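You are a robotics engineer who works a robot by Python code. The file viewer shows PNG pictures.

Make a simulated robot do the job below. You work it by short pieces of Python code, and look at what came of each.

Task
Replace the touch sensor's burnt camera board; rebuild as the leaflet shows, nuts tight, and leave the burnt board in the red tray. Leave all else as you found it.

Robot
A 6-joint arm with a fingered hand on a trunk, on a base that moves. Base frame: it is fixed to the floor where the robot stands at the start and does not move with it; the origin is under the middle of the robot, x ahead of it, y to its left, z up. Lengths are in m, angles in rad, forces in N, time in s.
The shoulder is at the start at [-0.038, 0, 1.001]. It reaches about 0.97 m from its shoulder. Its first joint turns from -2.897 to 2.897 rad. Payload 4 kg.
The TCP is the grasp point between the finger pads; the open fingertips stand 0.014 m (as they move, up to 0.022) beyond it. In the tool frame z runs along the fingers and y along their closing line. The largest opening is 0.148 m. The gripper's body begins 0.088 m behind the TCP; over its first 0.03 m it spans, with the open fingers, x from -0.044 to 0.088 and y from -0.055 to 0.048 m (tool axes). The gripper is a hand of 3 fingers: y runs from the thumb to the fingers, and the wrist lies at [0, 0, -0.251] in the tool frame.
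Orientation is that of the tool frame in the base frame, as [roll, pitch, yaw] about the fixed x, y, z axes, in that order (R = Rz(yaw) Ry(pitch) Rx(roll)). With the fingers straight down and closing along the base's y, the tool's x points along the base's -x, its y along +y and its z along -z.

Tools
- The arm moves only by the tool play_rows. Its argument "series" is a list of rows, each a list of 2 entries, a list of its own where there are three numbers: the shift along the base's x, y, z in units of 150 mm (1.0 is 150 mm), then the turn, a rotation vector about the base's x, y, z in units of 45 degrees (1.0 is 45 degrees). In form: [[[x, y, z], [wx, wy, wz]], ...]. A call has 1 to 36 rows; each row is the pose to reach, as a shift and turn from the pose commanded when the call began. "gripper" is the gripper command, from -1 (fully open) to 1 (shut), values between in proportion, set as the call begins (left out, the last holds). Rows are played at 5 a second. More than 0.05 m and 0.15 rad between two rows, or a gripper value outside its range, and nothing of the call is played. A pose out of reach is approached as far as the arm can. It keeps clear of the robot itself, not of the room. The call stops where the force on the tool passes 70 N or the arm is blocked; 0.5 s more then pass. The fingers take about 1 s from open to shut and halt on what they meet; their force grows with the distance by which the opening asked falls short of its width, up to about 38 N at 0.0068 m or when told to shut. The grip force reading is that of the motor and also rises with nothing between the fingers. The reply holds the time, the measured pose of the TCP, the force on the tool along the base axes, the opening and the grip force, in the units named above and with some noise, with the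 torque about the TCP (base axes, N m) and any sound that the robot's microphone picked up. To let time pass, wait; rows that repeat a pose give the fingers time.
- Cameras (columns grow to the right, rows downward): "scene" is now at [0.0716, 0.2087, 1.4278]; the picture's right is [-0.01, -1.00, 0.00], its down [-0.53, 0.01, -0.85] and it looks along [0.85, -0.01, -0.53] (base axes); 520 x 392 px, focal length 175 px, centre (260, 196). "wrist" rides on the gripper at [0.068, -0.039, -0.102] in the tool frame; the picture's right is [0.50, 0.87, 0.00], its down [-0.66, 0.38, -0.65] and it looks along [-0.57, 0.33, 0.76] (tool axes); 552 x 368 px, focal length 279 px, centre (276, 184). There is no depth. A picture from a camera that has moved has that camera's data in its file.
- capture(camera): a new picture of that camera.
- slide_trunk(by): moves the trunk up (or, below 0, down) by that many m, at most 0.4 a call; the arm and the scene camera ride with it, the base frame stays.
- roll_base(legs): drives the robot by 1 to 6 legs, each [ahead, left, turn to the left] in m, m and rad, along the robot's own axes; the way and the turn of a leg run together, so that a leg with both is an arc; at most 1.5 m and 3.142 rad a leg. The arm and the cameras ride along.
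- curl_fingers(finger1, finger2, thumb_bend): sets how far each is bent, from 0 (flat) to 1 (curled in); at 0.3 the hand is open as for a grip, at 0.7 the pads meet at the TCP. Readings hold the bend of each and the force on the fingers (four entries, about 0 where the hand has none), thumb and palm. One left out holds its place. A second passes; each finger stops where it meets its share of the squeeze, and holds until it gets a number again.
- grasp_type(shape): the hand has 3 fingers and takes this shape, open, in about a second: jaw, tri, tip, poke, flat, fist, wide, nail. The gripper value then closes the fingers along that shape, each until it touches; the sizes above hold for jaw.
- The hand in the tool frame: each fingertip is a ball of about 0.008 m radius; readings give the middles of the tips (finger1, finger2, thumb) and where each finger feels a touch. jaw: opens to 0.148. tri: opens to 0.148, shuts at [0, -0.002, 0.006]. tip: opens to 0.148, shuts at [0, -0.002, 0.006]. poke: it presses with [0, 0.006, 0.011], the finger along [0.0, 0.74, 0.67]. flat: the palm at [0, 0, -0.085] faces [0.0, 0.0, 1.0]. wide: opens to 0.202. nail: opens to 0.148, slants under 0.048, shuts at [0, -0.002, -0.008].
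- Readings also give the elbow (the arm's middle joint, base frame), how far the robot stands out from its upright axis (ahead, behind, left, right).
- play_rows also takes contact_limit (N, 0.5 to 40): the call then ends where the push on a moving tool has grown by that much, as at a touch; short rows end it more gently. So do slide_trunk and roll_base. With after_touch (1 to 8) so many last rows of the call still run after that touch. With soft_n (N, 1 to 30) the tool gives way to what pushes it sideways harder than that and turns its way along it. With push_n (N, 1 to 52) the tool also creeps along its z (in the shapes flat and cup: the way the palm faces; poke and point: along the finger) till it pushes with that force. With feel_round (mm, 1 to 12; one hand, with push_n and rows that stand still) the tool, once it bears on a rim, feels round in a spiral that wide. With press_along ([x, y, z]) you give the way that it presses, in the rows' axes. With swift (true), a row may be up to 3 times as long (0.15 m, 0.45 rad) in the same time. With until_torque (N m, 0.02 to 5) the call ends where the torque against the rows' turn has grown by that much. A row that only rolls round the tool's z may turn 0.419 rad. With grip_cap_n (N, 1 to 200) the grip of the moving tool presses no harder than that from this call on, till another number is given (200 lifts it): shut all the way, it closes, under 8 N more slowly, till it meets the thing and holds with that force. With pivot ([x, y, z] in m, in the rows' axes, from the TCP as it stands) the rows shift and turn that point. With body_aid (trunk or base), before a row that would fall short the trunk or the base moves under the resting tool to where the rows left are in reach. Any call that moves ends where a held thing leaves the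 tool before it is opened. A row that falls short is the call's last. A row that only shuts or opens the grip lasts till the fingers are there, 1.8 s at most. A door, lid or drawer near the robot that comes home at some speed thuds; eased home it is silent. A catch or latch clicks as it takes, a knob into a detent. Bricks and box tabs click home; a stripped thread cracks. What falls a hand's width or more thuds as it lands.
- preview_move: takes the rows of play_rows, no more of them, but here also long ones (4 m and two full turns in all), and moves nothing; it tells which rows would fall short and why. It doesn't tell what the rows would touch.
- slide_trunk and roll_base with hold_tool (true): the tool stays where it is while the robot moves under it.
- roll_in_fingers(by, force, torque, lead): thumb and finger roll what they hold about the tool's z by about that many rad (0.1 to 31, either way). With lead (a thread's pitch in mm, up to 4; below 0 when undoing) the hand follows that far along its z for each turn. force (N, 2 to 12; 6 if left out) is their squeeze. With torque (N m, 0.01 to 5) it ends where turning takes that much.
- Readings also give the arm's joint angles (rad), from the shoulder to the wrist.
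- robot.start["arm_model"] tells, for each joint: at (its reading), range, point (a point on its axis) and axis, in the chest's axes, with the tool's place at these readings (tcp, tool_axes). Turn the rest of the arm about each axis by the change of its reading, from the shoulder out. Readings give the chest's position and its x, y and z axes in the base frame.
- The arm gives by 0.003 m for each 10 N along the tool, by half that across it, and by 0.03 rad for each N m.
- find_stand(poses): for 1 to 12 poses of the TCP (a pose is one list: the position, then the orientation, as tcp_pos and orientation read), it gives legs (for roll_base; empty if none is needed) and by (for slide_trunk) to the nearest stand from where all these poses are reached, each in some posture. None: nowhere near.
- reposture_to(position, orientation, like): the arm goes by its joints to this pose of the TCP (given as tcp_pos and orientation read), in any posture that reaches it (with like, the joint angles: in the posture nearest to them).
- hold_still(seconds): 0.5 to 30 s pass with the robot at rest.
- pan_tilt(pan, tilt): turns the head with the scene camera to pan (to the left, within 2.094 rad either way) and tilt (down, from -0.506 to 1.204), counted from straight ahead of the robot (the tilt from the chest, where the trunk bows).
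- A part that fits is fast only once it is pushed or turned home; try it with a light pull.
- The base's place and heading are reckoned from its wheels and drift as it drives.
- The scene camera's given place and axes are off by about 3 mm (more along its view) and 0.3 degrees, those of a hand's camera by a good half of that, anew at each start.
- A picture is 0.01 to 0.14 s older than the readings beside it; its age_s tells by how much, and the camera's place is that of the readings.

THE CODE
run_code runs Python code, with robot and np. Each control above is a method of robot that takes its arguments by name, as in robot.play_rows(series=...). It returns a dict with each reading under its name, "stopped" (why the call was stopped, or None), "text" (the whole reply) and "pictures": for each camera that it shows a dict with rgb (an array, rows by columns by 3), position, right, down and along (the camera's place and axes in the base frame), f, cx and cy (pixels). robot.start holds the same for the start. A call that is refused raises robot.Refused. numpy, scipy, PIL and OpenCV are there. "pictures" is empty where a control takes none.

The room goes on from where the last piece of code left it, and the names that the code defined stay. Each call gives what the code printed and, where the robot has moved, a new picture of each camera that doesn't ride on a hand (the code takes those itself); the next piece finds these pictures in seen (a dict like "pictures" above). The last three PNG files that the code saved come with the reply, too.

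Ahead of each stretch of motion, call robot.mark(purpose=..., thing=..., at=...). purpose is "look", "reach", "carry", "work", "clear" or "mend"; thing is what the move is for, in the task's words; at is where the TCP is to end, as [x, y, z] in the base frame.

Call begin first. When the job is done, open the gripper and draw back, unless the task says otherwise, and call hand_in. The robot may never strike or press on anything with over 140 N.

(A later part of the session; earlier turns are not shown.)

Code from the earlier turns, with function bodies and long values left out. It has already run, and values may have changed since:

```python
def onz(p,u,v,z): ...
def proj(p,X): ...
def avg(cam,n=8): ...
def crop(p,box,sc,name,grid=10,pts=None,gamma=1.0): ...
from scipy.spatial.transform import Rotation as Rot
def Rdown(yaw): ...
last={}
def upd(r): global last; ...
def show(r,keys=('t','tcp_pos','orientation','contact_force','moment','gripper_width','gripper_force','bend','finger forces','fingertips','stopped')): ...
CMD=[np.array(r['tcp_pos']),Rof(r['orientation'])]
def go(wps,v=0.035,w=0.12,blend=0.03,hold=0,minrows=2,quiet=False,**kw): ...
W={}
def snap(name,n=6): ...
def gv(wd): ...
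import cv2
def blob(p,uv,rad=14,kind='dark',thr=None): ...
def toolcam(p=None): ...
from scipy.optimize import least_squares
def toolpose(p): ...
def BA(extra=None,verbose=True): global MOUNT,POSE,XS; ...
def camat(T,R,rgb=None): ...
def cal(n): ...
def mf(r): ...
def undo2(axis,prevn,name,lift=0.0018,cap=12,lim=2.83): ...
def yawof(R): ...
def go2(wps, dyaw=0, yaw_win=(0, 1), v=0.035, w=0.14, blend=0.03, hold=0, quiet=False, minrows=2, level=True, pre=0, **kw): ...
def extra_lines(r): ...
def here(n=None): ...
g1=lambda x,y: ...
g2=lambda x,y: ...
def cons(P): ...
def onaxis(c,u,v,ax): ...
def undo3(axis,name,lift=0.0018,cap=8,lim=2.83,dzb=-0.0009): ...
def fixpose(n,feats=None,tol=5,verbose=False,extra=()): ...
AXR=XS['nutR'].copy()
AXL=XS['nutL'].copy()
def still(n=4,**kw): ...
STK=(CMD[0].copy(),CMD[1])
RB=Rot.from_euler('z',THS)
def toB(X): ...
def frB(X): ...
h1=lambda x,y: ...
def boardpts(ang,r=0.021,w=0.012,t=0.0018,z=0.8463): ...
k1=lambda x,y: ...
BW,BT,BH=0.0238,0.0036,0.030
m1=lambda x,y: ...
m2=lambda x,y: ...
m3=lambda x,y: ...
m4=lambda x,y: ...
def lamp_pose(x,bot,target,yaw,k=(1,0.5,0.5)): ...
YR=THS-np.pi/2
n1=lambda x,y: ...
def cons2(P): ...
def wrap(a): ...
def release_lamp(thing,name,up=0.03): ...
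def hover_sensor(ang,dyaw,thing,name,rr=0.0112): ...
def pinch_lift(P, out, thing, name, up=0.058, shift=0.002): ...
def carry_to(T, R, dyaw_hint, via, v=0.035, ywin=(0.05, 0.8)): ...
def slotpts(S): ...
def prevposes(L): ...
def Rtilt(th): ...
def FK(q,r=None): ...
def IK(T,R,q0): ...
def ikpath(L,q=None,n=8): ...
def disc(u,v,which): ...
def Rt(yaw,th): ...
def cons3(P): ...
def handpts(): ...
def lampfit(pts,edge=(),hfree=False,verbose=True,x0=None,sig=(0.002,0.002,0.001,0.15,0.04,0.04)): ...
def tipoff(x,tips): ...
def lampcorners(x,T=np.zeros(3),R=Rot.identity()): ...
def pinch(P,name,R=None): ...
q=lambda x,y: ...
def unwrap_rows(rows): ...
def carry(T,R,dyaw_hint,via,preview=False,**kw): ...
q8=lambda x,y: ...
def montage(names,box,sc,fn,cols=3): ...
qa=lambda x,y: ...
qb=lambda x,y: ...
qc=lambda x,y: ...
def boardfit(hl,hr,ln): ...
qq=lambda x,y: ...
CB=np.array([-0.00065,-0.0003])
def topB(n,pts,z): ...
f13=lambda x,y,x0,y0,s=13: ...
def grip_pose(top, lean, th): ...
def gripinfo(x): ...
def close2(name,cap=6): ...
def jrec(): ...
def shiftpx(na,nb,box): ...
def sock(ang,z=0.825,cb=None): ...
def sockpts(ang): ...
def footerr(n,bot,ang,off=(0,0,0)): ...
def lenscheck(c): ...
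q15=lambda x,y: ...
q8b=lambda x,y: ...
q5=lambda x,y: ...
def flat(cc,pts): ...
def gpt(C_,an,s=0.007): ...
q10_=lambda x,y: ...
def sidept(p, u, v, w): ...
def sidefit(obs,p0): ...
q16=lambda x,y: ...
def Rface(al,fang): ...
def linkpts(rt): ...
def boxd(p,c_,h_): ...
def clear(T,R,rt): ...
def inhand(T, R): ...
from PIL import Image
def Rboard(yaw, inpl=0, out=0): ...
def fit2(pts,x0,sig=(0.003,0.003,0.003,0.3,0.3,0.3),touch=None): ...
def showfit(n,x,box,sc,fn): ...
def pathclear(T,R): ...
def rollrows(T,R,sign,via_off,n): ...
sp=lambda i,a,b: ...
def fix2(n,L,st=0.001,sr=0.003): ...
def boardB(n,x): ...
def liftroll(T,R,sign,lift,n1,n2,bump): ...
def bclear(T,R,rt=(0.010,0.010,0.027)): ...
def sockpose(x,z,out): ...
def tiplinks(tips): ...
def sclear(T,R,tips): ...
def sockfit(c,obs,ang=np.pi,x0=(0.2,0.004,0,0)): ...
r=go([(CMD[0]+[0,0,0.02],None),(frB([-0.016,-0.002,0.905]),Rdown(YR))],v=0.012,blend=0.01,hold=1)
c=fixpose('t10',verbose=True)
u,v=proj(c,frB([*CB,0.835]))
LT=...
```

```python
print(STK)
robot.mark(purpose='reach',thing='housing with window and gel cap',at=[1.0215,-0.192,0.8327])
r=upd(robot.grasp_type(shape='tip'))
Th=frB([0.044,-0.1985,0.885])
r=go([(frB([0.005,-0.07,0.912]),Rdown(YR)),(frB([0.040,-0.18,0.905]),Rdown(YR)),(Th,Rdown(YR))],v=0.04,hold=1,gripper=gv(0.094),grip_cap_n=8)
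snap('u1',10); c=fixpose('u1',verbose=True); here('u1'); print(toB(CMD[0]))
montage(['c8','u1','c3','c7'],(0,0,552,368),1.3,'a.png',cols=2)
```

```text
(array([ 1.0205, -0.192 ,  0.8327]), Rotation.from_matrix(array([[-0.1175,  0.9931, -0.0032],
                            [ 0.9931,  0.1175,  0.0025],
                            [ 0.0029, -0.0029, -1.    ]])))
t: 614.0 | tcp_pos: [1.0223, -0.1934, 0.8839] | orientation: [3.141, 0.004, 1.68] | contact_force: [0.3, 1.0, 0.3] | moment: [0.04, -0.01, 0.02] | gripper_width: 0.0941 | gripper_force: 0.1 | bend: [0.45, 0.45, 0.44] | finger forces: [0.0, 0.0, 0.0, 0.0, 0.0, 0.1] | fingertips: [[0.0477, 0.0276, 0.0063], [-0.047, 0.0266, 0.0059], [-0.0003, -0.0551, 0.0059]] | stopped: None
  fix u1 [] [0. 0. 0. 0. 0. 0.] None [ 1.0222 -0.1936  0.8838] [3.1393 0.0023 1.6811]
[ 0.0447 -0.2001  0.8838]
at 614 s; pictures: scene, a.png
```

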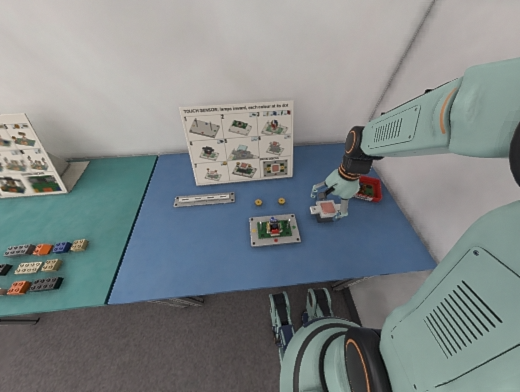

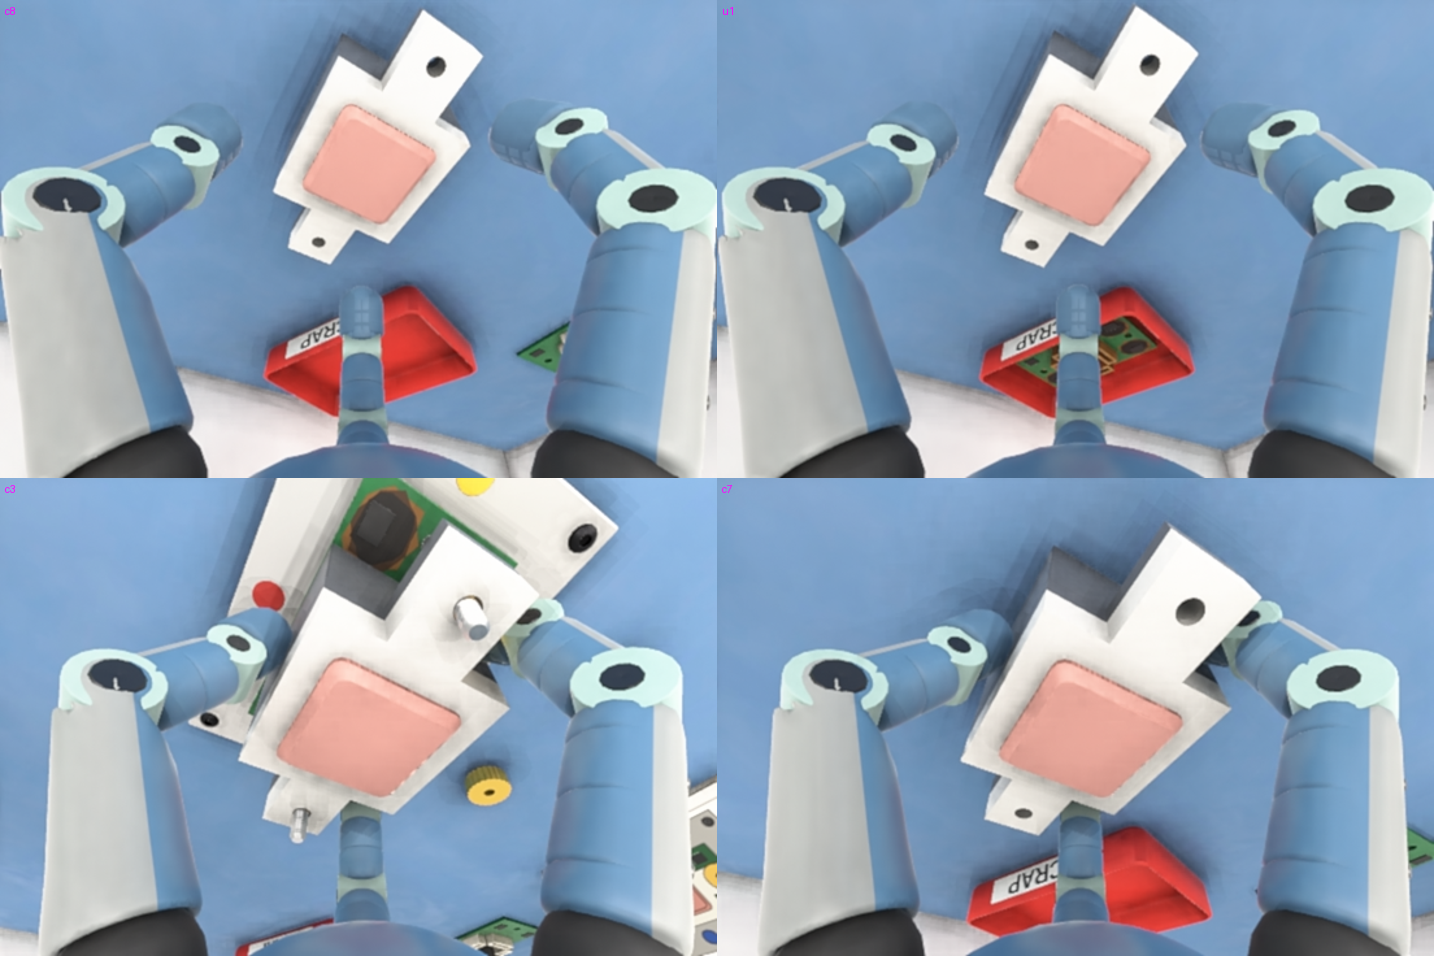

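```python
c=cal('u1')
hL=blob(c,((1150-717.6)/1.3,65/1.3),rad=14,kind='dark'); hR=blob(c,((1031-717.6)/1.3,245/1.3),rad=11,kind='dark'); print(hL,hR)
for z in(0.853,0.854,0.855):
    A,B=toB(onz(c,*hL[0],z)),toB(onz(c,*hR[0],z)); print(z,(A+B)/2*1000,np.linalg.norm(A-B)*1000,np.degrees(np.arctan2(-(A-B)[0],(A-B)[1])))
c8=cal('c8') if 'c8' in POSE else camat(*toolpose(W['c8']),W['c8']['rgb'])
hL8=blob(c8,(436/1.3,66/1.3),rad=14,kind='dark'); hR8=blob(c8,(318/1.3,242/1.3),rad=11,kind='dark')
A,B=toB(onz(c8,*hL8[0],0.854)),toB(onz(c8,*hR8[0],0.854)); print('c8',(A+B)/2*1000,np.linalg.norm(A-B)*1000,np.degrees(np.arctan2(-(A-B)[0],(A-B)[1])))
c7=camat(*toolpose(W['c7']),W['c7']['rgb'])
hL7=blob(c7,((1190-717.6)/1.3,(611-478.4)/1.3),rad=18,kind='dark'); hR7=blob(c7,((1023-717.6)/1.3,(813-478.4)/1.3),rad=12,kind='dark'); print(hL7,hR7)
A,B=toB(onz(c7,*hL7[0],0.854)),toB(onz(c7,*hR7[0],0.854)); print('c7',(A+B)/2*1000,np.linalg.norm(A-B)*1000,np.degrees(np.arctan2(-(A-B)[0],(A-B)[1])))
print(toB(POSE['c3'][0]),toB(np.r_[AXL[:2],0]),toB(np.r_[AXR[:2],0]))
```

```text
(array([333.4535,  50.0052]), np.float64(178.5625), False) (array([242.4903, 188.5786]), np.float64(58.9375), False)
0.853 [  44.7283 -198.865   853.    ] 96.10432697499535 0.13666422618402557
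0.854 [  44.4231 -198.3645  854.    ] 95.38665793372866 0.13666422618386667
0.855 [  44.1179 -197.864   855.    ] 94.66898889246198 0.1366642261839658
c8 [  44.4915 -198.7297  854.    ] 94.97742440307286 0.03562868105850487
(array([364.7704, 102.3596]), np.float64(331.1875), False) (array([236.0606, 258.3067]), np.float64(76.375), False)
c7 [  45.0823 -197.0567  854.    ] 95.6869646444158 0.1728900876961618
[ 0.     -0.0007  0.848 ] [-0.0001  0.0478  0.    ] [ 0.     -0.0481  0.    ]
at 614 s; pictures: none, as the robot has not moved
```

```python
Tg=frB([0.0445,-0.1988,0.8330]); Rg=Rdown(YR+0.002)
r=go([(Tg+[0,0,0.012],Rg),(Tg,Rg)],v=0.015,blend=0.005,hold=1)
snap('u2',8); c=fixpose('u2'); here('u2'); print(toB(CMD[0]))
hL=blob(c,(362,102),rad=18,kind='dark'); hR=blob(c,(234,257),rad=12,kind='dark'); print(hL,hR)
A,B=toB(onz(c,*hL[0],0.854)),toB(onz(c,*hR[0],0.854)); print('stack',(A+B)/2*1000,np.linalg.norm(A-B)*1000,np.degrees(np.arctan2(-(A-B)[0],(A-B)[1])),'rel',((A+B)/2-toB(CMD[0]))*1000)
Image.fromarray(W['u2']['rgb']).resize((1104,736),Image.LANCZOS).save('w.png')
```

```text
t: 615.3 | tcp_pos: [1.0217, -0.1911, 0.8342] | orientation: [-3.141, 0.002, 1.689] | contact_force: [0.0, -0.2, -0.1] | moment: [0.02, 0.02, -0.02] | gripper_width: 0.0941 | gripper_force: 0.0 | bend: [0.45, 0.45, 0.45] | finger forces: [0.0, 0.1, 0.0, 0.1, 0.1, 0.1] | fingertips: [[0.0477, 0.0276, 0.0063], [-0.0481, 0.0272, 0.0055], [-0.0003, -0.0551, 0.0059]] | stopped: None
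[ 0.044  -0.1977  0.8338]
(array([356.2718, 104.8233]), np.float64(335.125), False) (array([231.8271, 256.8223]), np.float64(74.4375), False)
stack [  44.2757 -198.2466  854.    ] 95.34178788019868 0.06434203617922774 rel [ 0.2643 -0.5768 20.1815]
at 615 s; pictures: scene, w.png
```

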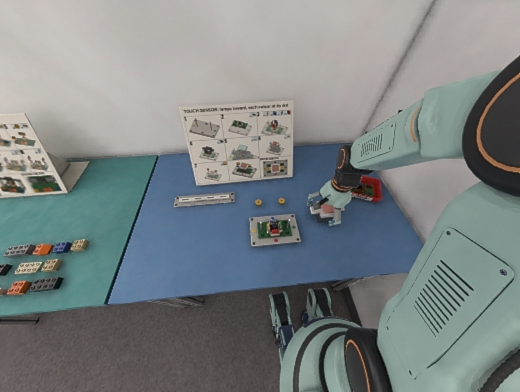

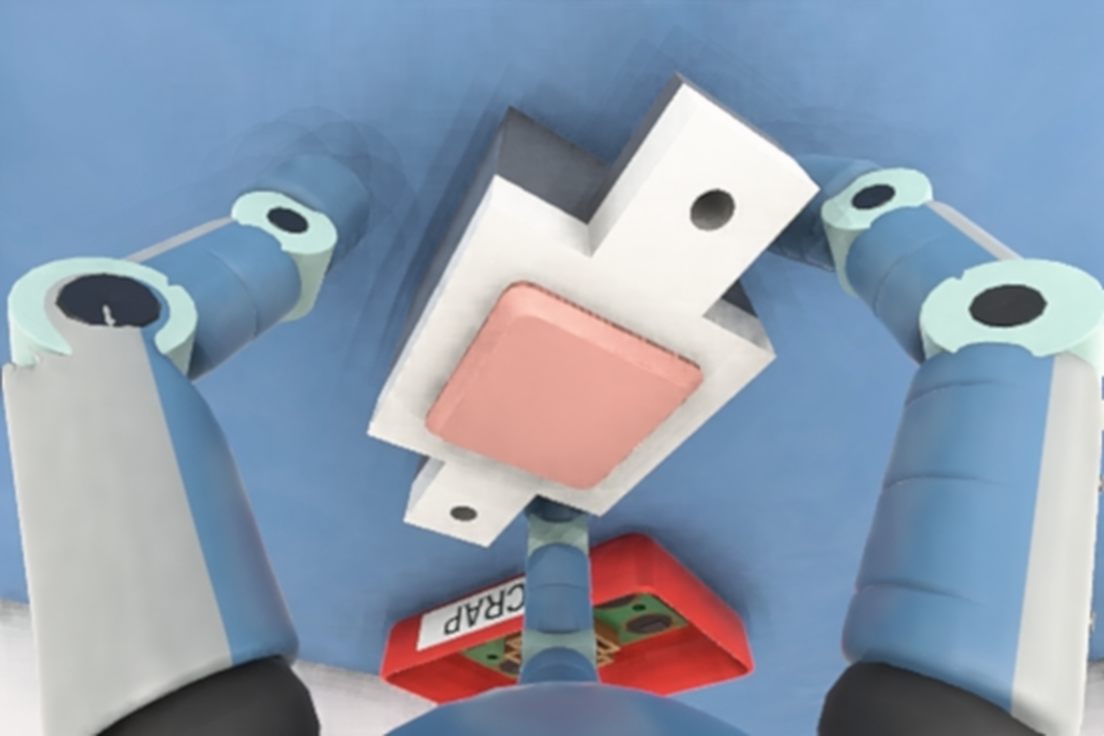

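```python
r=go([(CMD[0]+RB.apply([0.0002,-0.0006,-0.0008]),None)],v=0.001,hold=7,gripper=1.0,grip_cap_n=8); print(mf(r),extra_lines(r))
snap('u3',8); c=fixpose('u3'); here('u3'); print(toB(CMD[0]))
hL=blob(c,(360,103),rad=18,kind='dark'); hR=blob(c,(233,257),rad=12,kind='dark'); print(hL,hR)
A,B=toB(onz(c,*hL[0],0.854)),toB(onz(c,*hR[0],0.854)); print('stack',(A+B)/2*1000,np.linalg.norm(A-B)*1000,np.degrees(np.arctan2(-(A-B)[0],(A-B)[1])),'rel',((A+B)/2-toB(CMD[0]))*1000)
```

```text
t: 618.9 | tcp_pos: [1.0225, -0.1921, 0.8323] | orientation: [3.14, 0.004, 1.691] | contact_force: [-0.2, 0.2, 0.1] | moment: [0.0, -0.02, -0.01] | gripper_width: 0.0633 | gripper_force: 7.5 | bend: [0.52, 0.51, 0.54] | finger forces: [7.6, 7.4, 0.0, 0.0, 5.8, 0.0] | fingertips: [[0.0367, 0.0197, 0.0058], [-0.0369, 0.0206, 0.0058], [0.0001, -0.0364, 0.0049]] | stopped: None
[-0.2   0.28 -0.07] ['touch: [[0.0312, 0.0201, 0.0059], [-0.0308, 0.0215, 0.0062], [0.0002, -0.0296, 0.0042]]']
[ 0.0449 -0.1986  0.8329]
(array([359.9486, 104.102 ]), np.float64(336.0625), False) (array([233.4575, 257.6693]), np.float64(72.3125), False)
stack [  45.5247 -198.1371  854.    ] 95.40385175750848 0.24262915027555423 rel [ 0.6623  0.4444 21.1262]
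at 619 s; pictures: scene
```

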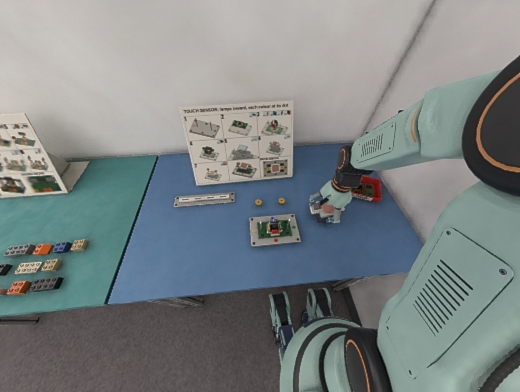

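```python
Ts=frB([-0.0014,-0.0006,0.886])
robot.mark(purpose='carry',thing='housing with window and gel cap',at=list(frB([-0.0014,-0.0006,0.848])))
r=carry(Ts,Rdown(YR),0,[np.r_[CMD[0][:2],0.885],frB([0.03,-0.15,0.930]),np.r_[Ts[:2],0.932]],v=0.028)
snap('u4',10); c=fixpose('u4',verbose=True); here('u4'); print(toB(CMD[0]))
def capfit(n,gl=(360,103),gr=(233,257)):
    tc=dict(toolcam()); tc['rgb']=W[n]['rgb']
    hL=blob(tc,gl,rad=18,kind='dark'); hR=blob(tc,gr,rad=12,kind='dark'); print(hL,hR)
    best=None
    A,B=onz(tc,*hL[0],ZC),onz(tc,*hR[0],ZC); print('tool',A*1000,B*1000,np.linalg.norm(A-B)*1000)
    T,R=POSE[n]; a,b=toB(T+R.apply(A)),toB(T+R.apply(B)); print('holes B',a*1000,b*1000); return a,b
ZC=-(0.854-0.8329)
capfit('u3'); 
Image.fromarray(W['u4']['rgb']).resize((1104,736),Image.LANCZOS).save('w.png')
a,b=capfit('u4')
```

```text
t: 622.1 | tcp_pos: [0.9529, -0.0014, 0.8855] | orientation: [-3.141, -0.006, 1.68] | contact_force: [-0.1, 0.1, -0.1] | moment: [-0.03, 0.03, 0.0] | gripper_width: 0.0568 | gripper_force: 7.6 | bend: [0.53, 0.53, 0.57] | finger forces: [9.1, 9.0, 0.0, 0.0, 0.8, 0.1] | fingertips: [[0.0336, 0.0192, 0.0065], [-0.0338, 0.0202, 0.0056], [0.0002, -0.0304, 0.0054]] | stopped: None
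  j7 0.45 ['touch: [[0.0322, 0.0184, 0.0047], [-0.0317, 0.02, 0.006], [-0.0005, -0.0261, 0.0049]]']
  fix u4 ['sBL', 'red'] [ 0.602  -0.2794  0.4119  0.0098 -0.39   -0.2431] 0.3 [ 0.9527 -0.0012  0.8859] [-3.1401 -0.005   1.6808]
[-0.0023 -0.001   0.8859]
(array([359.9486, 104.102 ]), np.float64(336.0625), False) (array([233.4575, 257.6693]), np.float64(72.3125), False)
tool [ 47.9781   0.8897 -21.1   ] [-47.0762   0.5904 -21.1   ] 95.05481060219317
holes B [  45.4544 -150.4981  853.7435] [  45.6212 -245.5517  854.2035]
(array([357.026 , 101.1045]), np.float64(351.1875), False) (array([234.0773, 254.6757]), np.float64(81.625), False)
tool [ 48.2816  -0.5571 -21.1   ] [-44.5773  -0.1991 -21.1   ] 92.85957286740927
holes B [ -2.5863  47.1798 907.2468] [ -2.6845 -45.6786 906.7786]
at 622 s; pictures: scene, w.png
```

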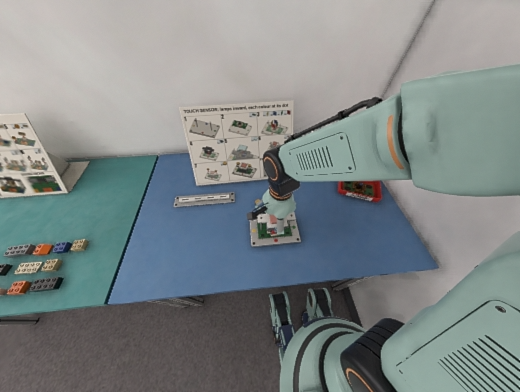

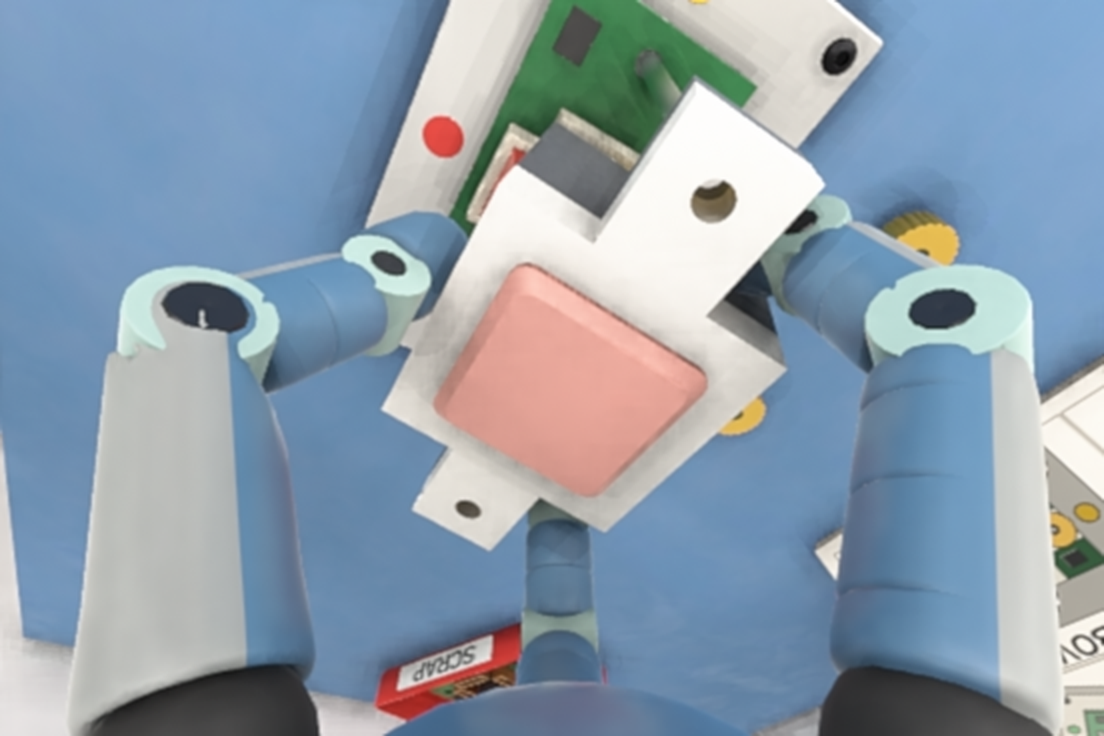

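```python
crop(W['u3'],(160,20,440,300),3.6,'a.png',grid=20); crop(W['u4'],(160,20,440,300),3.6,'b.png',grid=20)
r=robot.capture(camera='scene'); p=avg('scene',8); crop(p,(240,185,320,255),12,'c.png')
```

```text
at 622 s; pictures: a.png, b.png, c.png
```

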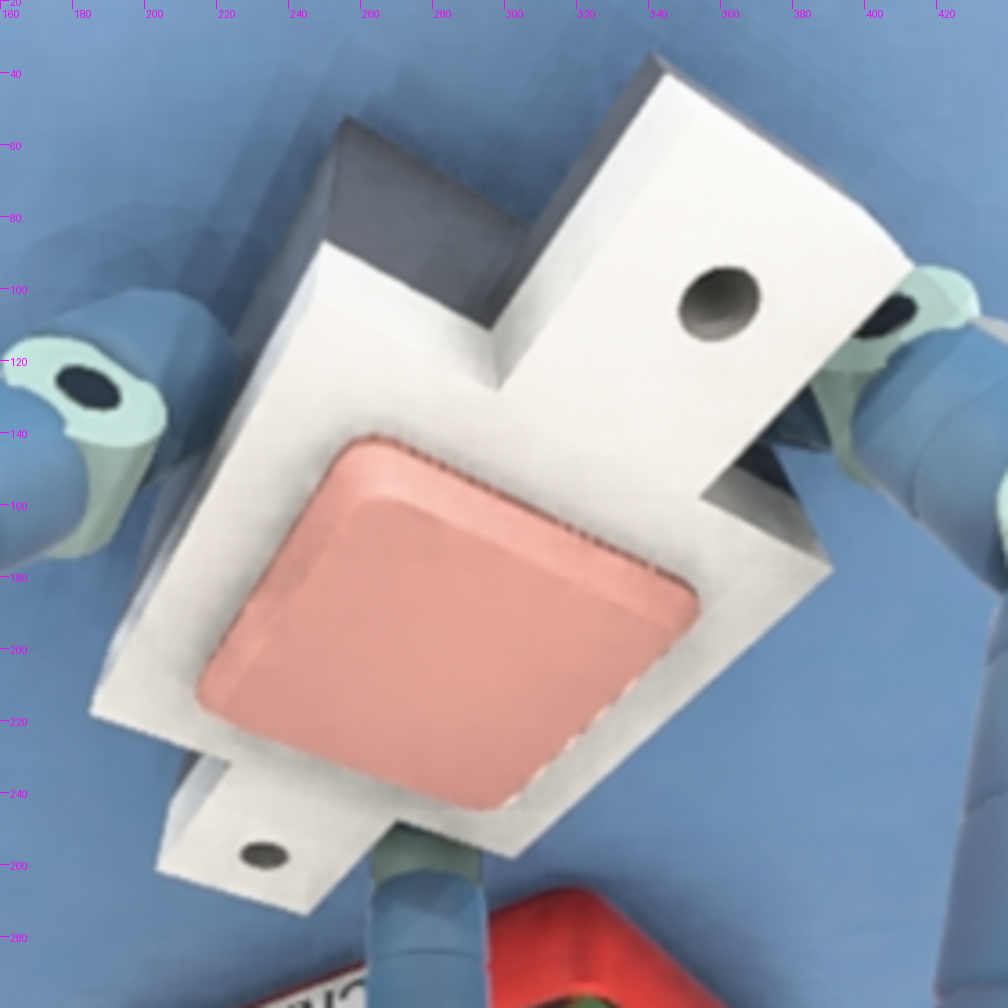

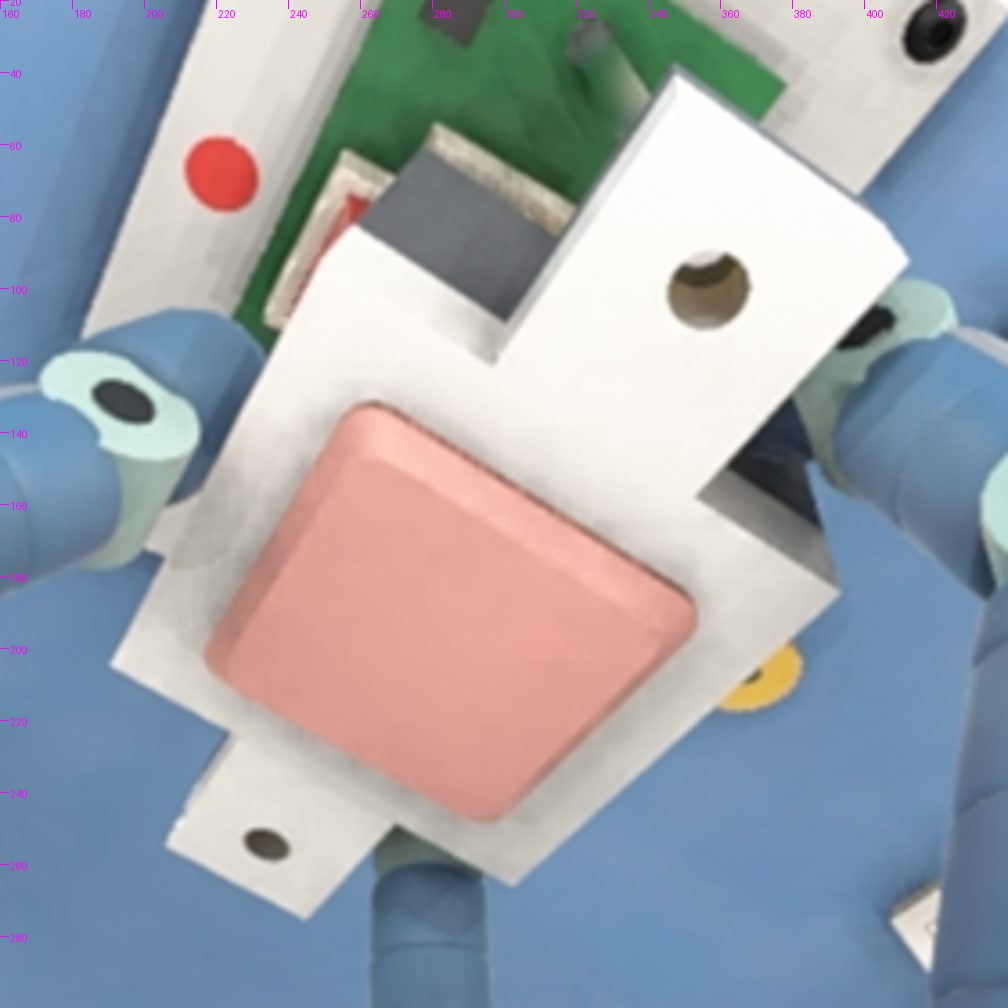

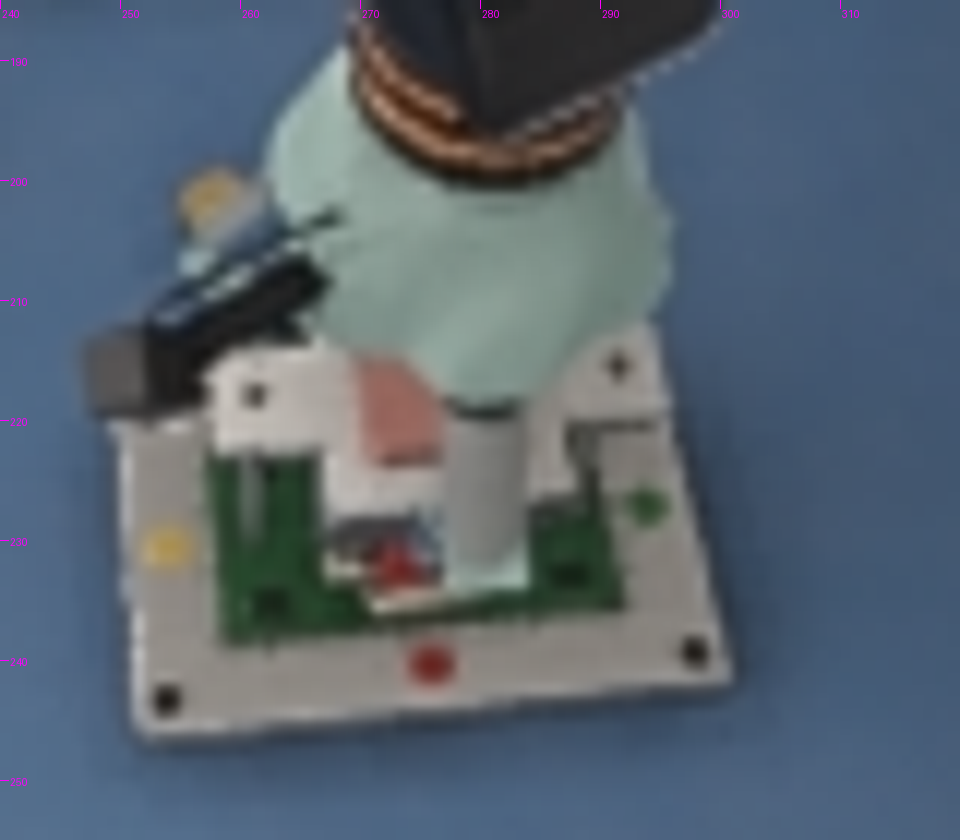

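```python
tc=toolcam()
U3=dict(A=(185,218),B=(302.5,258),C=(391.5,178),D=(354,157.5),E=(298,128),F=(203,261.5),G=(245,274),H=(224,231.5),I=(270,247.5),J=(414,94),L=(359.95,104.1),R=(233.46,257.67))
ZC=-0.0207
M={k:onz(tc,*uv,ZC) for k,uv in U3.items()}; C0=(M['L']+M['R'])/2; print(C0*1000)
M={k:v-C0 for k,v in M.items()}; print({k:(v[:2]*1000).round(1) for k,v in M.items()})
hb=onz(tc,256.5,52.5,ZC+0.0527)-C0; print('housing corner',hb*1000)
M['hb']=hb
def stackfit(obs,x0=None):
    x0=np.r_[C0,0,0,0] if x0 is None else x0
    s=least_squares(lambda x:np.concatenate([proj(tc,x[:3]+Rot.from_rotvec(x[3:]).apply(M[k]))-np.array(uv) for k,uv in obs.items()]),x0,x_scale=[.001]*3+[.02]*3); x=s.x
    print('cap centre',(x[:3]*1000).round(2),'rot',np.degrees(x[3:]).round(2),'res',np.abs(s.fun).max().round(1)); return x
U4=dict(A=(190.5,204),B=(302.5,265.5),C=(393.3,184.5),D=(353.3,157.3),E=(297.5,121),F=(205.5,254.5),G=(244.8,275),H=(223.5,223),I=(269.5,249),J=(412,92),L=(357.0,101.1),R=(234.1,254.7))
xs=stackfit(U4); Rs=Rot.from_rotvec(xs[3:]); print('hb pred',proj(tc,xs[:3]+Rs.apply(hb)))
T,R=POSE['u4']
for a_ in(-1,1):
    for b_ in(-1,1): print('housing bottom',(toB(T+R.apply(xs[:3]+Rs.apply([a_*0.031,b_*0.031,0.0527])))*1000).round(1))
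for t in last['fingertips']: print('tip in stack',(Rs.inv().apply(np.array(t)-xs[:3])*1000).round(1))
for t in W['u3']['tips']: print('was',((np.array(t)-C0)*1000).round(1))
```

```text
[  0.124    0.9431 -20.7   ]
{'A': array([-31.1, -30.8]), 'B': array([-30.5,  30.4]), 'C': array([30.7, 30.9]), 'D': array([30.9, 12. ]), 'E': array([ 30.9, -12.1]), 'F': array([-58.7, -12.4]), 'G': array([-58.5,  11.6]), 'H': array([-31.1, -12.4]), 'I': array([-31.1,  11.8]), 'J': array([58.6, 12.3]), 'L': array([47.8,  0.1]), 'R': array([-47.8,  -0.1])}
housing corner [ 30.634  -30.6595  52.7   ]
cap centre [  0.13   0.65 -18.61] rot [-12.84  -0.3   -0.29] res 2.1
hb pred [278.7179  61.6146]
housing bottom [-20.2 -32.  846.3]
housing bottom [ 40.2 -32.  860. ]
housing bottom [-20.2  30.  846.2]
housing bottom [ 40.3  30.  859.9]
tip in stack [33.5 12.7 28.4]
tip in stack [-33.9  13.5  28.1]
tip in stack [  0.3 -35.6  16.5]
was [36.6 18.8 26.5]
was [-37.   19.7  26.5]
was [ -0.  -37.3  25.6]
at 622 s; pictures: none, as the robot has not moved
```

```python
here('u4')
SCB=(toB(np.r_[AXL[:2],0])+toB(np.r_[AXR[:2],0]))[:2]/2; print(SCB)
def stackpose(x,z,off=(0,0)):
    R=Rdown(YR)*Rot.from_rotvec(x[3:]).inv(); return frB([SCB[0]+off[0],SCB[1]+off[1],z])-R.apply(x[:3]),R
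T,R=stackpose(xs,0.9045); print(toB(T),toB(CMD[0])); ikpath([(T,R),(T-[0,0,0.036],R)])
robot.mark(purpose='mend',thing='housing with window and gel cap',at=list(T))
r=go([(T+[0,0,0.0005],R)],v=0.012,w=0.06,hold=1); print(mf(r),extra_lines(r))
snap('u5',10); c=fixpose('u5',verbose=True); here('u5')
crop(W['u5'],(160,20,440,300),3.6,'a.png',grid=20)
```

```text
[-0.     -0.0002]
[-0.0048 -0.0002  0.8865] [-0.0023 -0.001   0.8859]
[-0.33  0.12  2.03  0.02  1.01  0.33] err 0.0000 
[-0.32  0.19  2.07  0.02  0.91  0.32] err 0.0000 
t: 623.5 | tcp_pos: [0.9493, 0.0009, 0.887] | orientation: [-2.915, -0.005, 1.68] | contact_force: [0.6, 0.5, -1.7] | moment: [0.01, 0.04, 0.0] | gripper_width: 0.0568 | gripper_force: 7.8 | bend: [0.53, 0.53, 0.57] | finger forces: [9.0, 9.0, 0.0, 0.2, 1.1, 0.0] | fingertips: [[0.0336, 0.0192, 0.0065], [-0.0338, 0.0202, 0.0056], [0.0002, -0.0304, 0.0054]] | stopped: None
[ 0.6  0.5 -1.7] ['touch: [[0.0304, 0.0188, 0.005], [-0.0321, 0.0193, 0.0049], [-0.0009, -0.0253, 0.0037]]']
  fix u5 ['sBL'] [ 0.4444  0.0214  0.1479  0.1206 -0.33   -0.2881] 0.2 [0.9496 0.0001 0.8872] [-2.9141 -0.0054  1.6795]
at 623 s; pictures: scene, a.png
```

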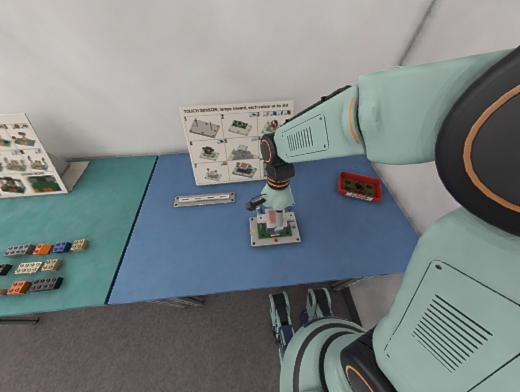

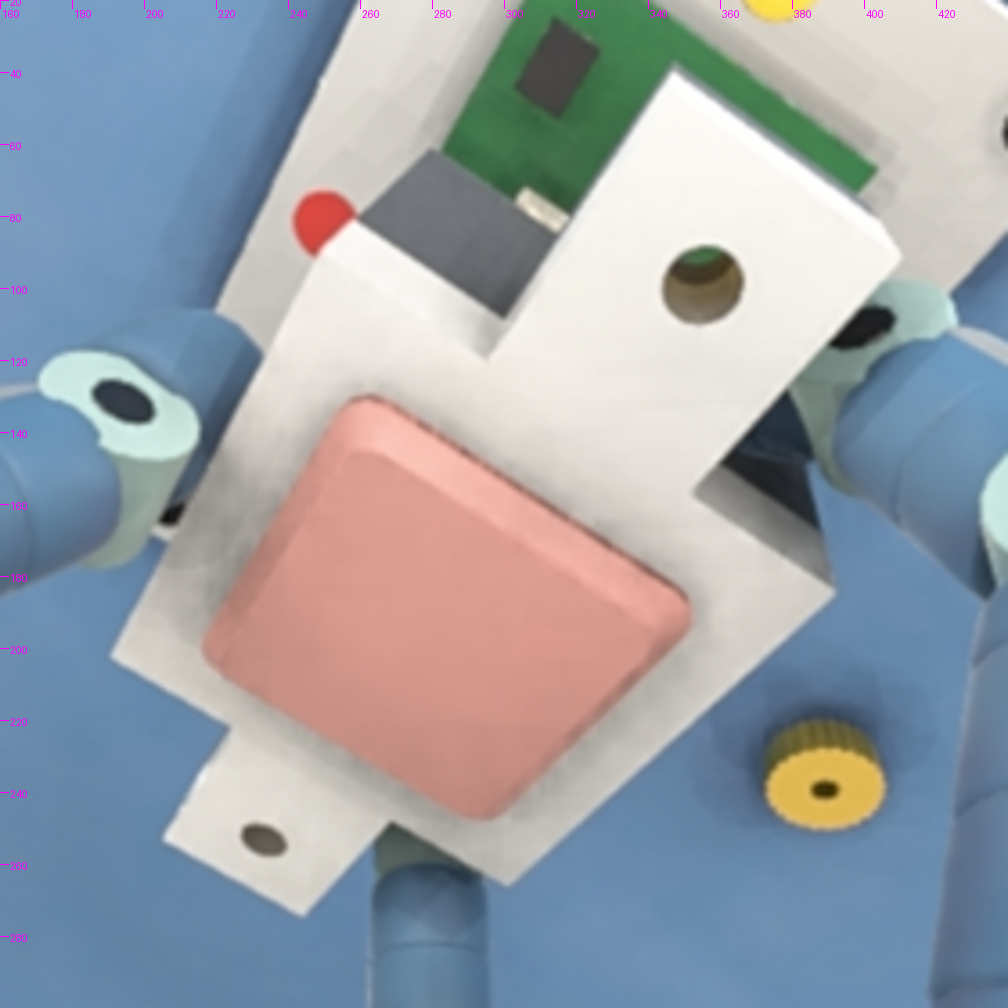

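```python
def track(na,nb,obs,win=7):
    a=cv2.cvtColor(W[na]['rgb'],cv2.COLOR_RGB2GRAY).astype(np.float32); b=cv2.cvtColor(W[nb]['rgb'],cv2.COLOR_RGB2GRAY).astype(np.float32); out={}
    for k,uv in obs.items():
        w=win+7 if k=='L' else win+2 if k=='R' else win
        d,mx=shiftpx(na,nb,(int(uv[0]-w),int(uv[1]-w),int(uv[0]+w+1),int(uv[1]+w+1)))
        if mx>0.85: out[k]=tuple(np.array(uv)+d)
    return out
U5=dict(A=(190.5,202),B=(301,265.7),C=(392.3,184.3),D=(352.2,156.7),E=(295.5,119.3),F=(205,252.7),G=(244,274.5),H=(223.5,221.5),I=(268.3,248.3),J=(410.3,91),L=(355.3,99.1),R=(233.3,253.1))
print({k:np.round(np.array(v)-U5[k],1) for k,v in track('u4','u5',U4).items()})
xs=stackfit(U5,xs)
def stackB(n,x,dz=0.02):
    T,R=POSE[n]; Rs=Rot.from_rotvec(x[3:]); f=lambda p: toB(T+R.apply(x[:3]+Rs.apply(p)))*1000
    print('L top',f(M['L']).round(2),'R top',f(M['R']).round(2),'| L low',f(M['L']+[0,0,dz]).round(2),'R low',f(M['R']+[0,0,dz]).round(2),'| bottom',f([0,0,0.0527]).round(2))
    print('tilt deg',np.degrees((Rdown(YR).inv()*R*Rs).as_rotvec()).round(2))
stackB('u5',xs)
c=cal('u5'); print('nut2 check',toB(onz(c,389,239,0.815))*1000,toB(np.r_[XS['nut2'][:2],0])*1000)
crop(W['u3'],(330,20,370,60),16,'a.png',grid=5)
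Image.fromarray(W['u5']['rgb']).resize((1104,736),Image.LANCZOS).save('w.png')
```

```text
{'A': array([ 0. , -0.2]), 'B': array([ 0.8, -0.3]), 'C': array([-0.1,  0.1]), 'D': array([-0.3, -0.4]), 'E': array([ 1. , -0.3]), 'F': array([0.1, 0.3]), 'G': array([-0.1, -0.4]), 'H': array([-0.4, -0.2]), 'I': array([ 0.2, -0.1]), 'J': array([-0.1, -0.6]), 'L': array([0.1, 0.4]), 'R': array([-0.1,  0.3])}
cap centre [  0.19   0.02 -18.27] rot [-14.48  -0.07  -0.42] res 1.5
L top [ -0.95  48.52 905.28] R top [ -1.14 -47.   904.79] | L low [ -0.45  48.62 885.28] R low [ -0.64 -46.9  884.79] | bottom [  0.29   1.03 852.35]
tilt deg [-1.45  0.29 -0.06]
nut2 check [115.8103 -46.6124 815.    ] [118.5892  45.8336   0.    ]
at 623 s; pictures: a.png, w.png
```

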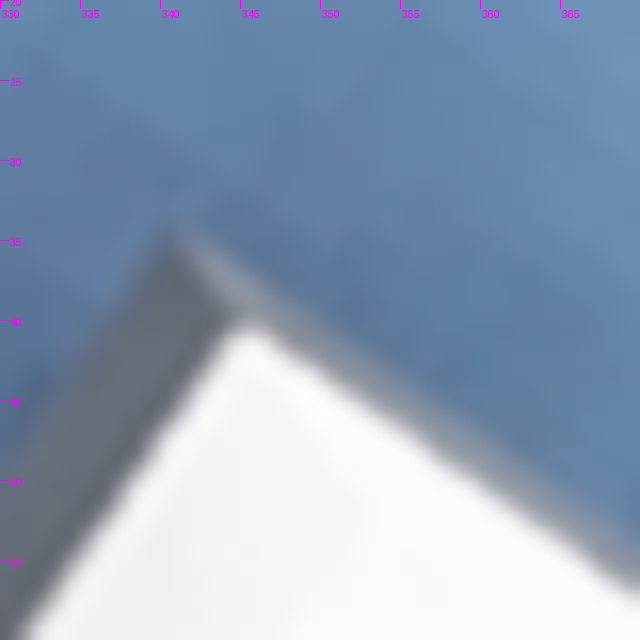

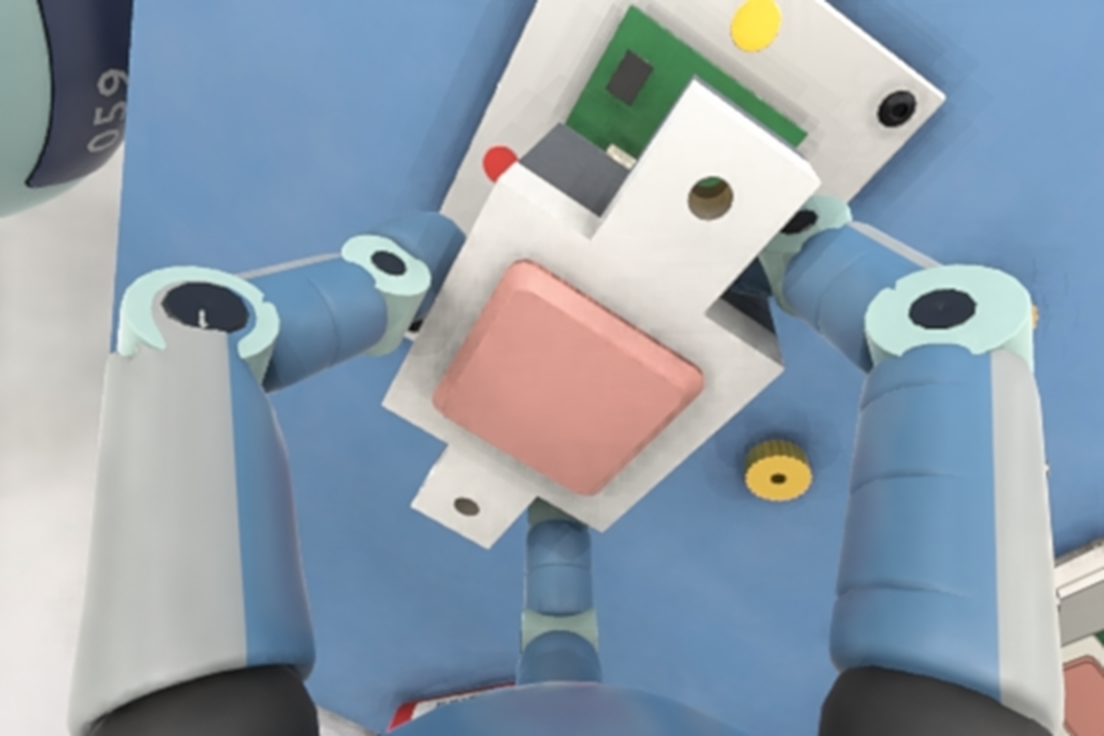

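```python
T,R=stackpose(xs,0.9010); print((toB(T)-toB(CMD[0]))*1000)
robot.mark(purpose='carry',thing='housing with window and gel cap',at=list(T-[0,0,0.032]))
r=go([(T,R)],v=0.003,w=0.02,hold=1,contact_limit=3); print(mf(r),extra_lines(r))
snap('u6',10); c=fixpose('u6',verbose=2); here('u6')
U6=track('u5','u6',U5); xs=stackfit(U6,xs); stackB('u6',xs,0.0185)
crop(W['u6'],(160,20,440,300),3.6,'a.png',grid=20)
```

```text
[ 0.5671 -1.0012 -3.9215]
t: 624.5 | tcp_pos: [0.952, -0.0006, 0.883] | orientation: [-2.894, -0.002, 1.68] | contact_force: [-1.1, -0.1, -1.2] | moment: [-0.02, 0.01, 0.01] | gripper_width: 0.0568 | gripper_force: 7.9 | bend: [0.53, 0.53, 0.57] | finger forces: [9.0, 9.0, 0.1, 0.1, 1.0, 0.1] | fingertips: [[0.0336, 0.0192, 0.0065], [-0.0338, 0.0202, 0.0056], [0.0002, -0.0304, 0.0054]] | stopped: None
[-1.1 -0.1 -1.2] ['touch: [[0.031, 0.019, 0.0047], [-0.0314, 0.02, 0.0051], [-0.0007, -0.0261, 0.0037]]']
    sFR [2.5122 0.0589] 0.6
    sBL [1.2163 0.7572] 1.08
    red [-1.1213 -1.0447] 0.75
  fix u6 ['sBL'] [-0.5951 -0.1229 -0.19   -0.2149  0.3975  0.3317] 0.3 [ 0.9509 -0.0006  0.8834] [-2.8937 -0.002   1.6803]
cap centre [  0.18   0.01 -18.26] rot [-14.5   -0.07  -0.42] res 1.4
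L top [  0.55  47.75 901.16] R top [  0.44 -47.77 900.99] | L low [  0.64  47.78 882.66] R low [  0.53 -47.74 882.49] | bottom [  0.76   0.08 848.37]
tilt deg [-0.29  0.1  -0.11]
at 624 s; pictures: scene, a.png
```

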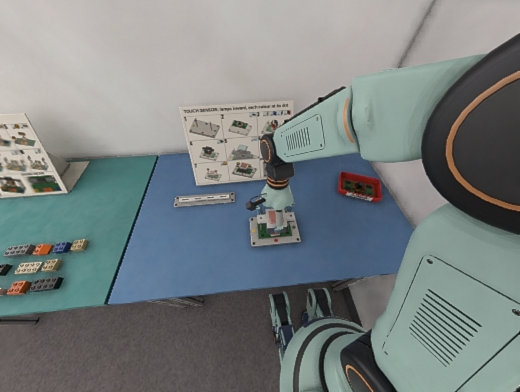

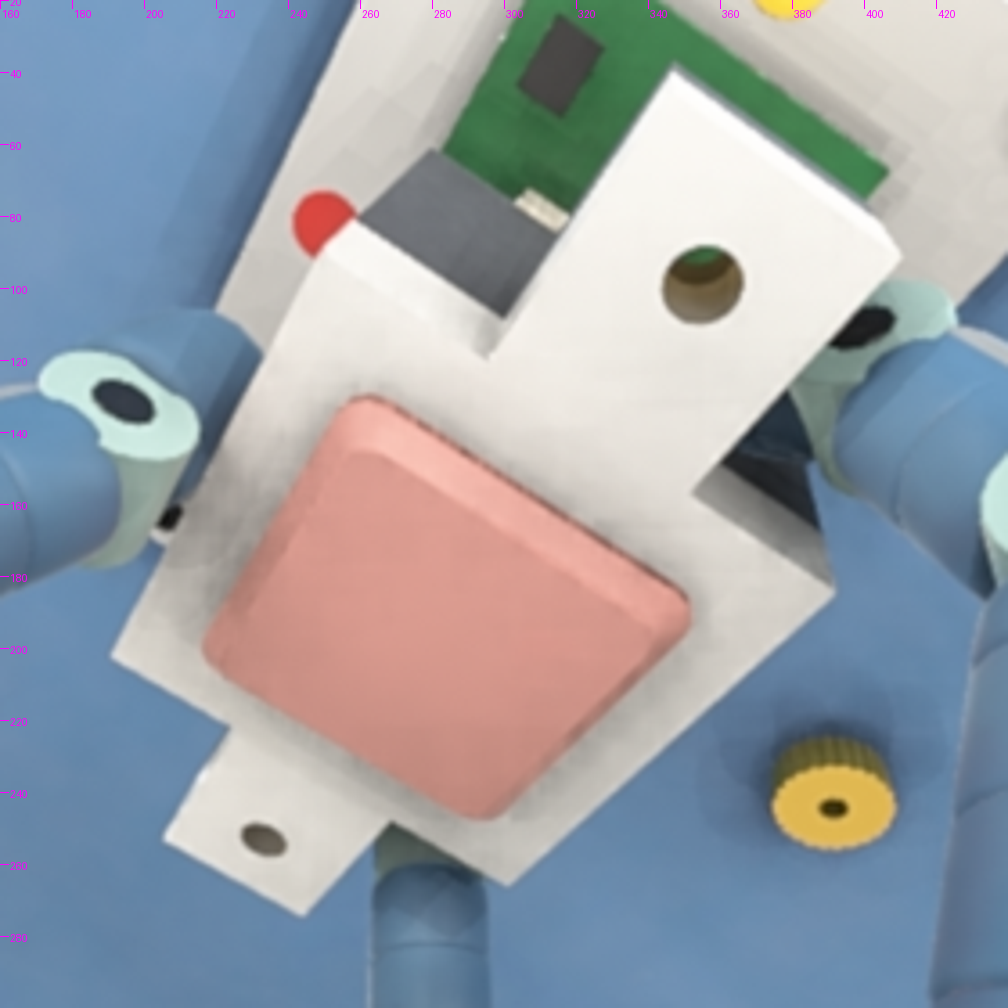

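```python
c=cal('u6'); print('nut1',toB(onz(c,391.5,244,0.815))*1000,toB(np.r_[XS['nut1'][:2],0])*1000)
P0=CMD[0]+RB.apply([-0.0006,-0.0001,0])
r=go([(P0+[0,0,-0.001],None),(P0+[0,0,-0.008],None)],v=0.0012,blend=0.001,hold=1,contact_limit=2.5); print(mf(r),extra_lines(r))
snap('u7',10); c=fixpose('u7',verbose=True); here('u7')
U7=track('u6','u7',U6); xs=stackfit(U7,xs); stackB('u7',xs,0.0185)
crop(W['u7'],(160,20,440,300),3.6,'a.png',grid=20)
```

```text
nut1 [116.2077 -46.5308 815.    ] [116.1094 -46.2406   0.    ]
t: 626.4 | tcp_pos: [0.9508, 0.0003, 0.875] | orientation: [-2.892, -0.001, 1.679] | contact_force: [0.7, 1.1, -1.3] | moment: [0.0, 0.02, 0.01] | gripper_width: 0.0568 | gripper_force: 7.7 | bend: [0.53, 0.53, 0.57] | finger forces: [8.8, 9.0, 0.1, 0.1, 1.0, 0.1] | fingertips: [[0.0336, 0.0192, 0.0065], [-0.0338, 0.0202, 0.0056], [0.0002, -0.0304, 0.0054]] | stopped: None
[ 0.7  1.1 -1.3] ['touch: [[0.031, 0.0191, 0.0053], [-0.032, 0.0198, 0.0043], [-0.0002, -0.0262, 0.0036]]']
  fix u7 ['sBL'] [ 0.053   0.0696  0.0258  0.0579 -0.0392 -0.0133] 0.0 [ 0.9504 -0.0012  0.8748] [-2.8929 -0.0021  1.68  ]
cap centre [  0.27  -0.04 -18.22] rot [-14.66  -0.07  -0.47] res 1.4
L top [ -0.07  47.22 892.54] R top [ -0.12 -48.3  892.36] | L low [  0.06  47.26 874.04] R low [  0.01 -48.26 873.86] | bottom [  0.28  -0.44 839.75]
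tilt deg [-0.41  0.11 -0.15]
at 626 s; pictures: scene, a.png
```

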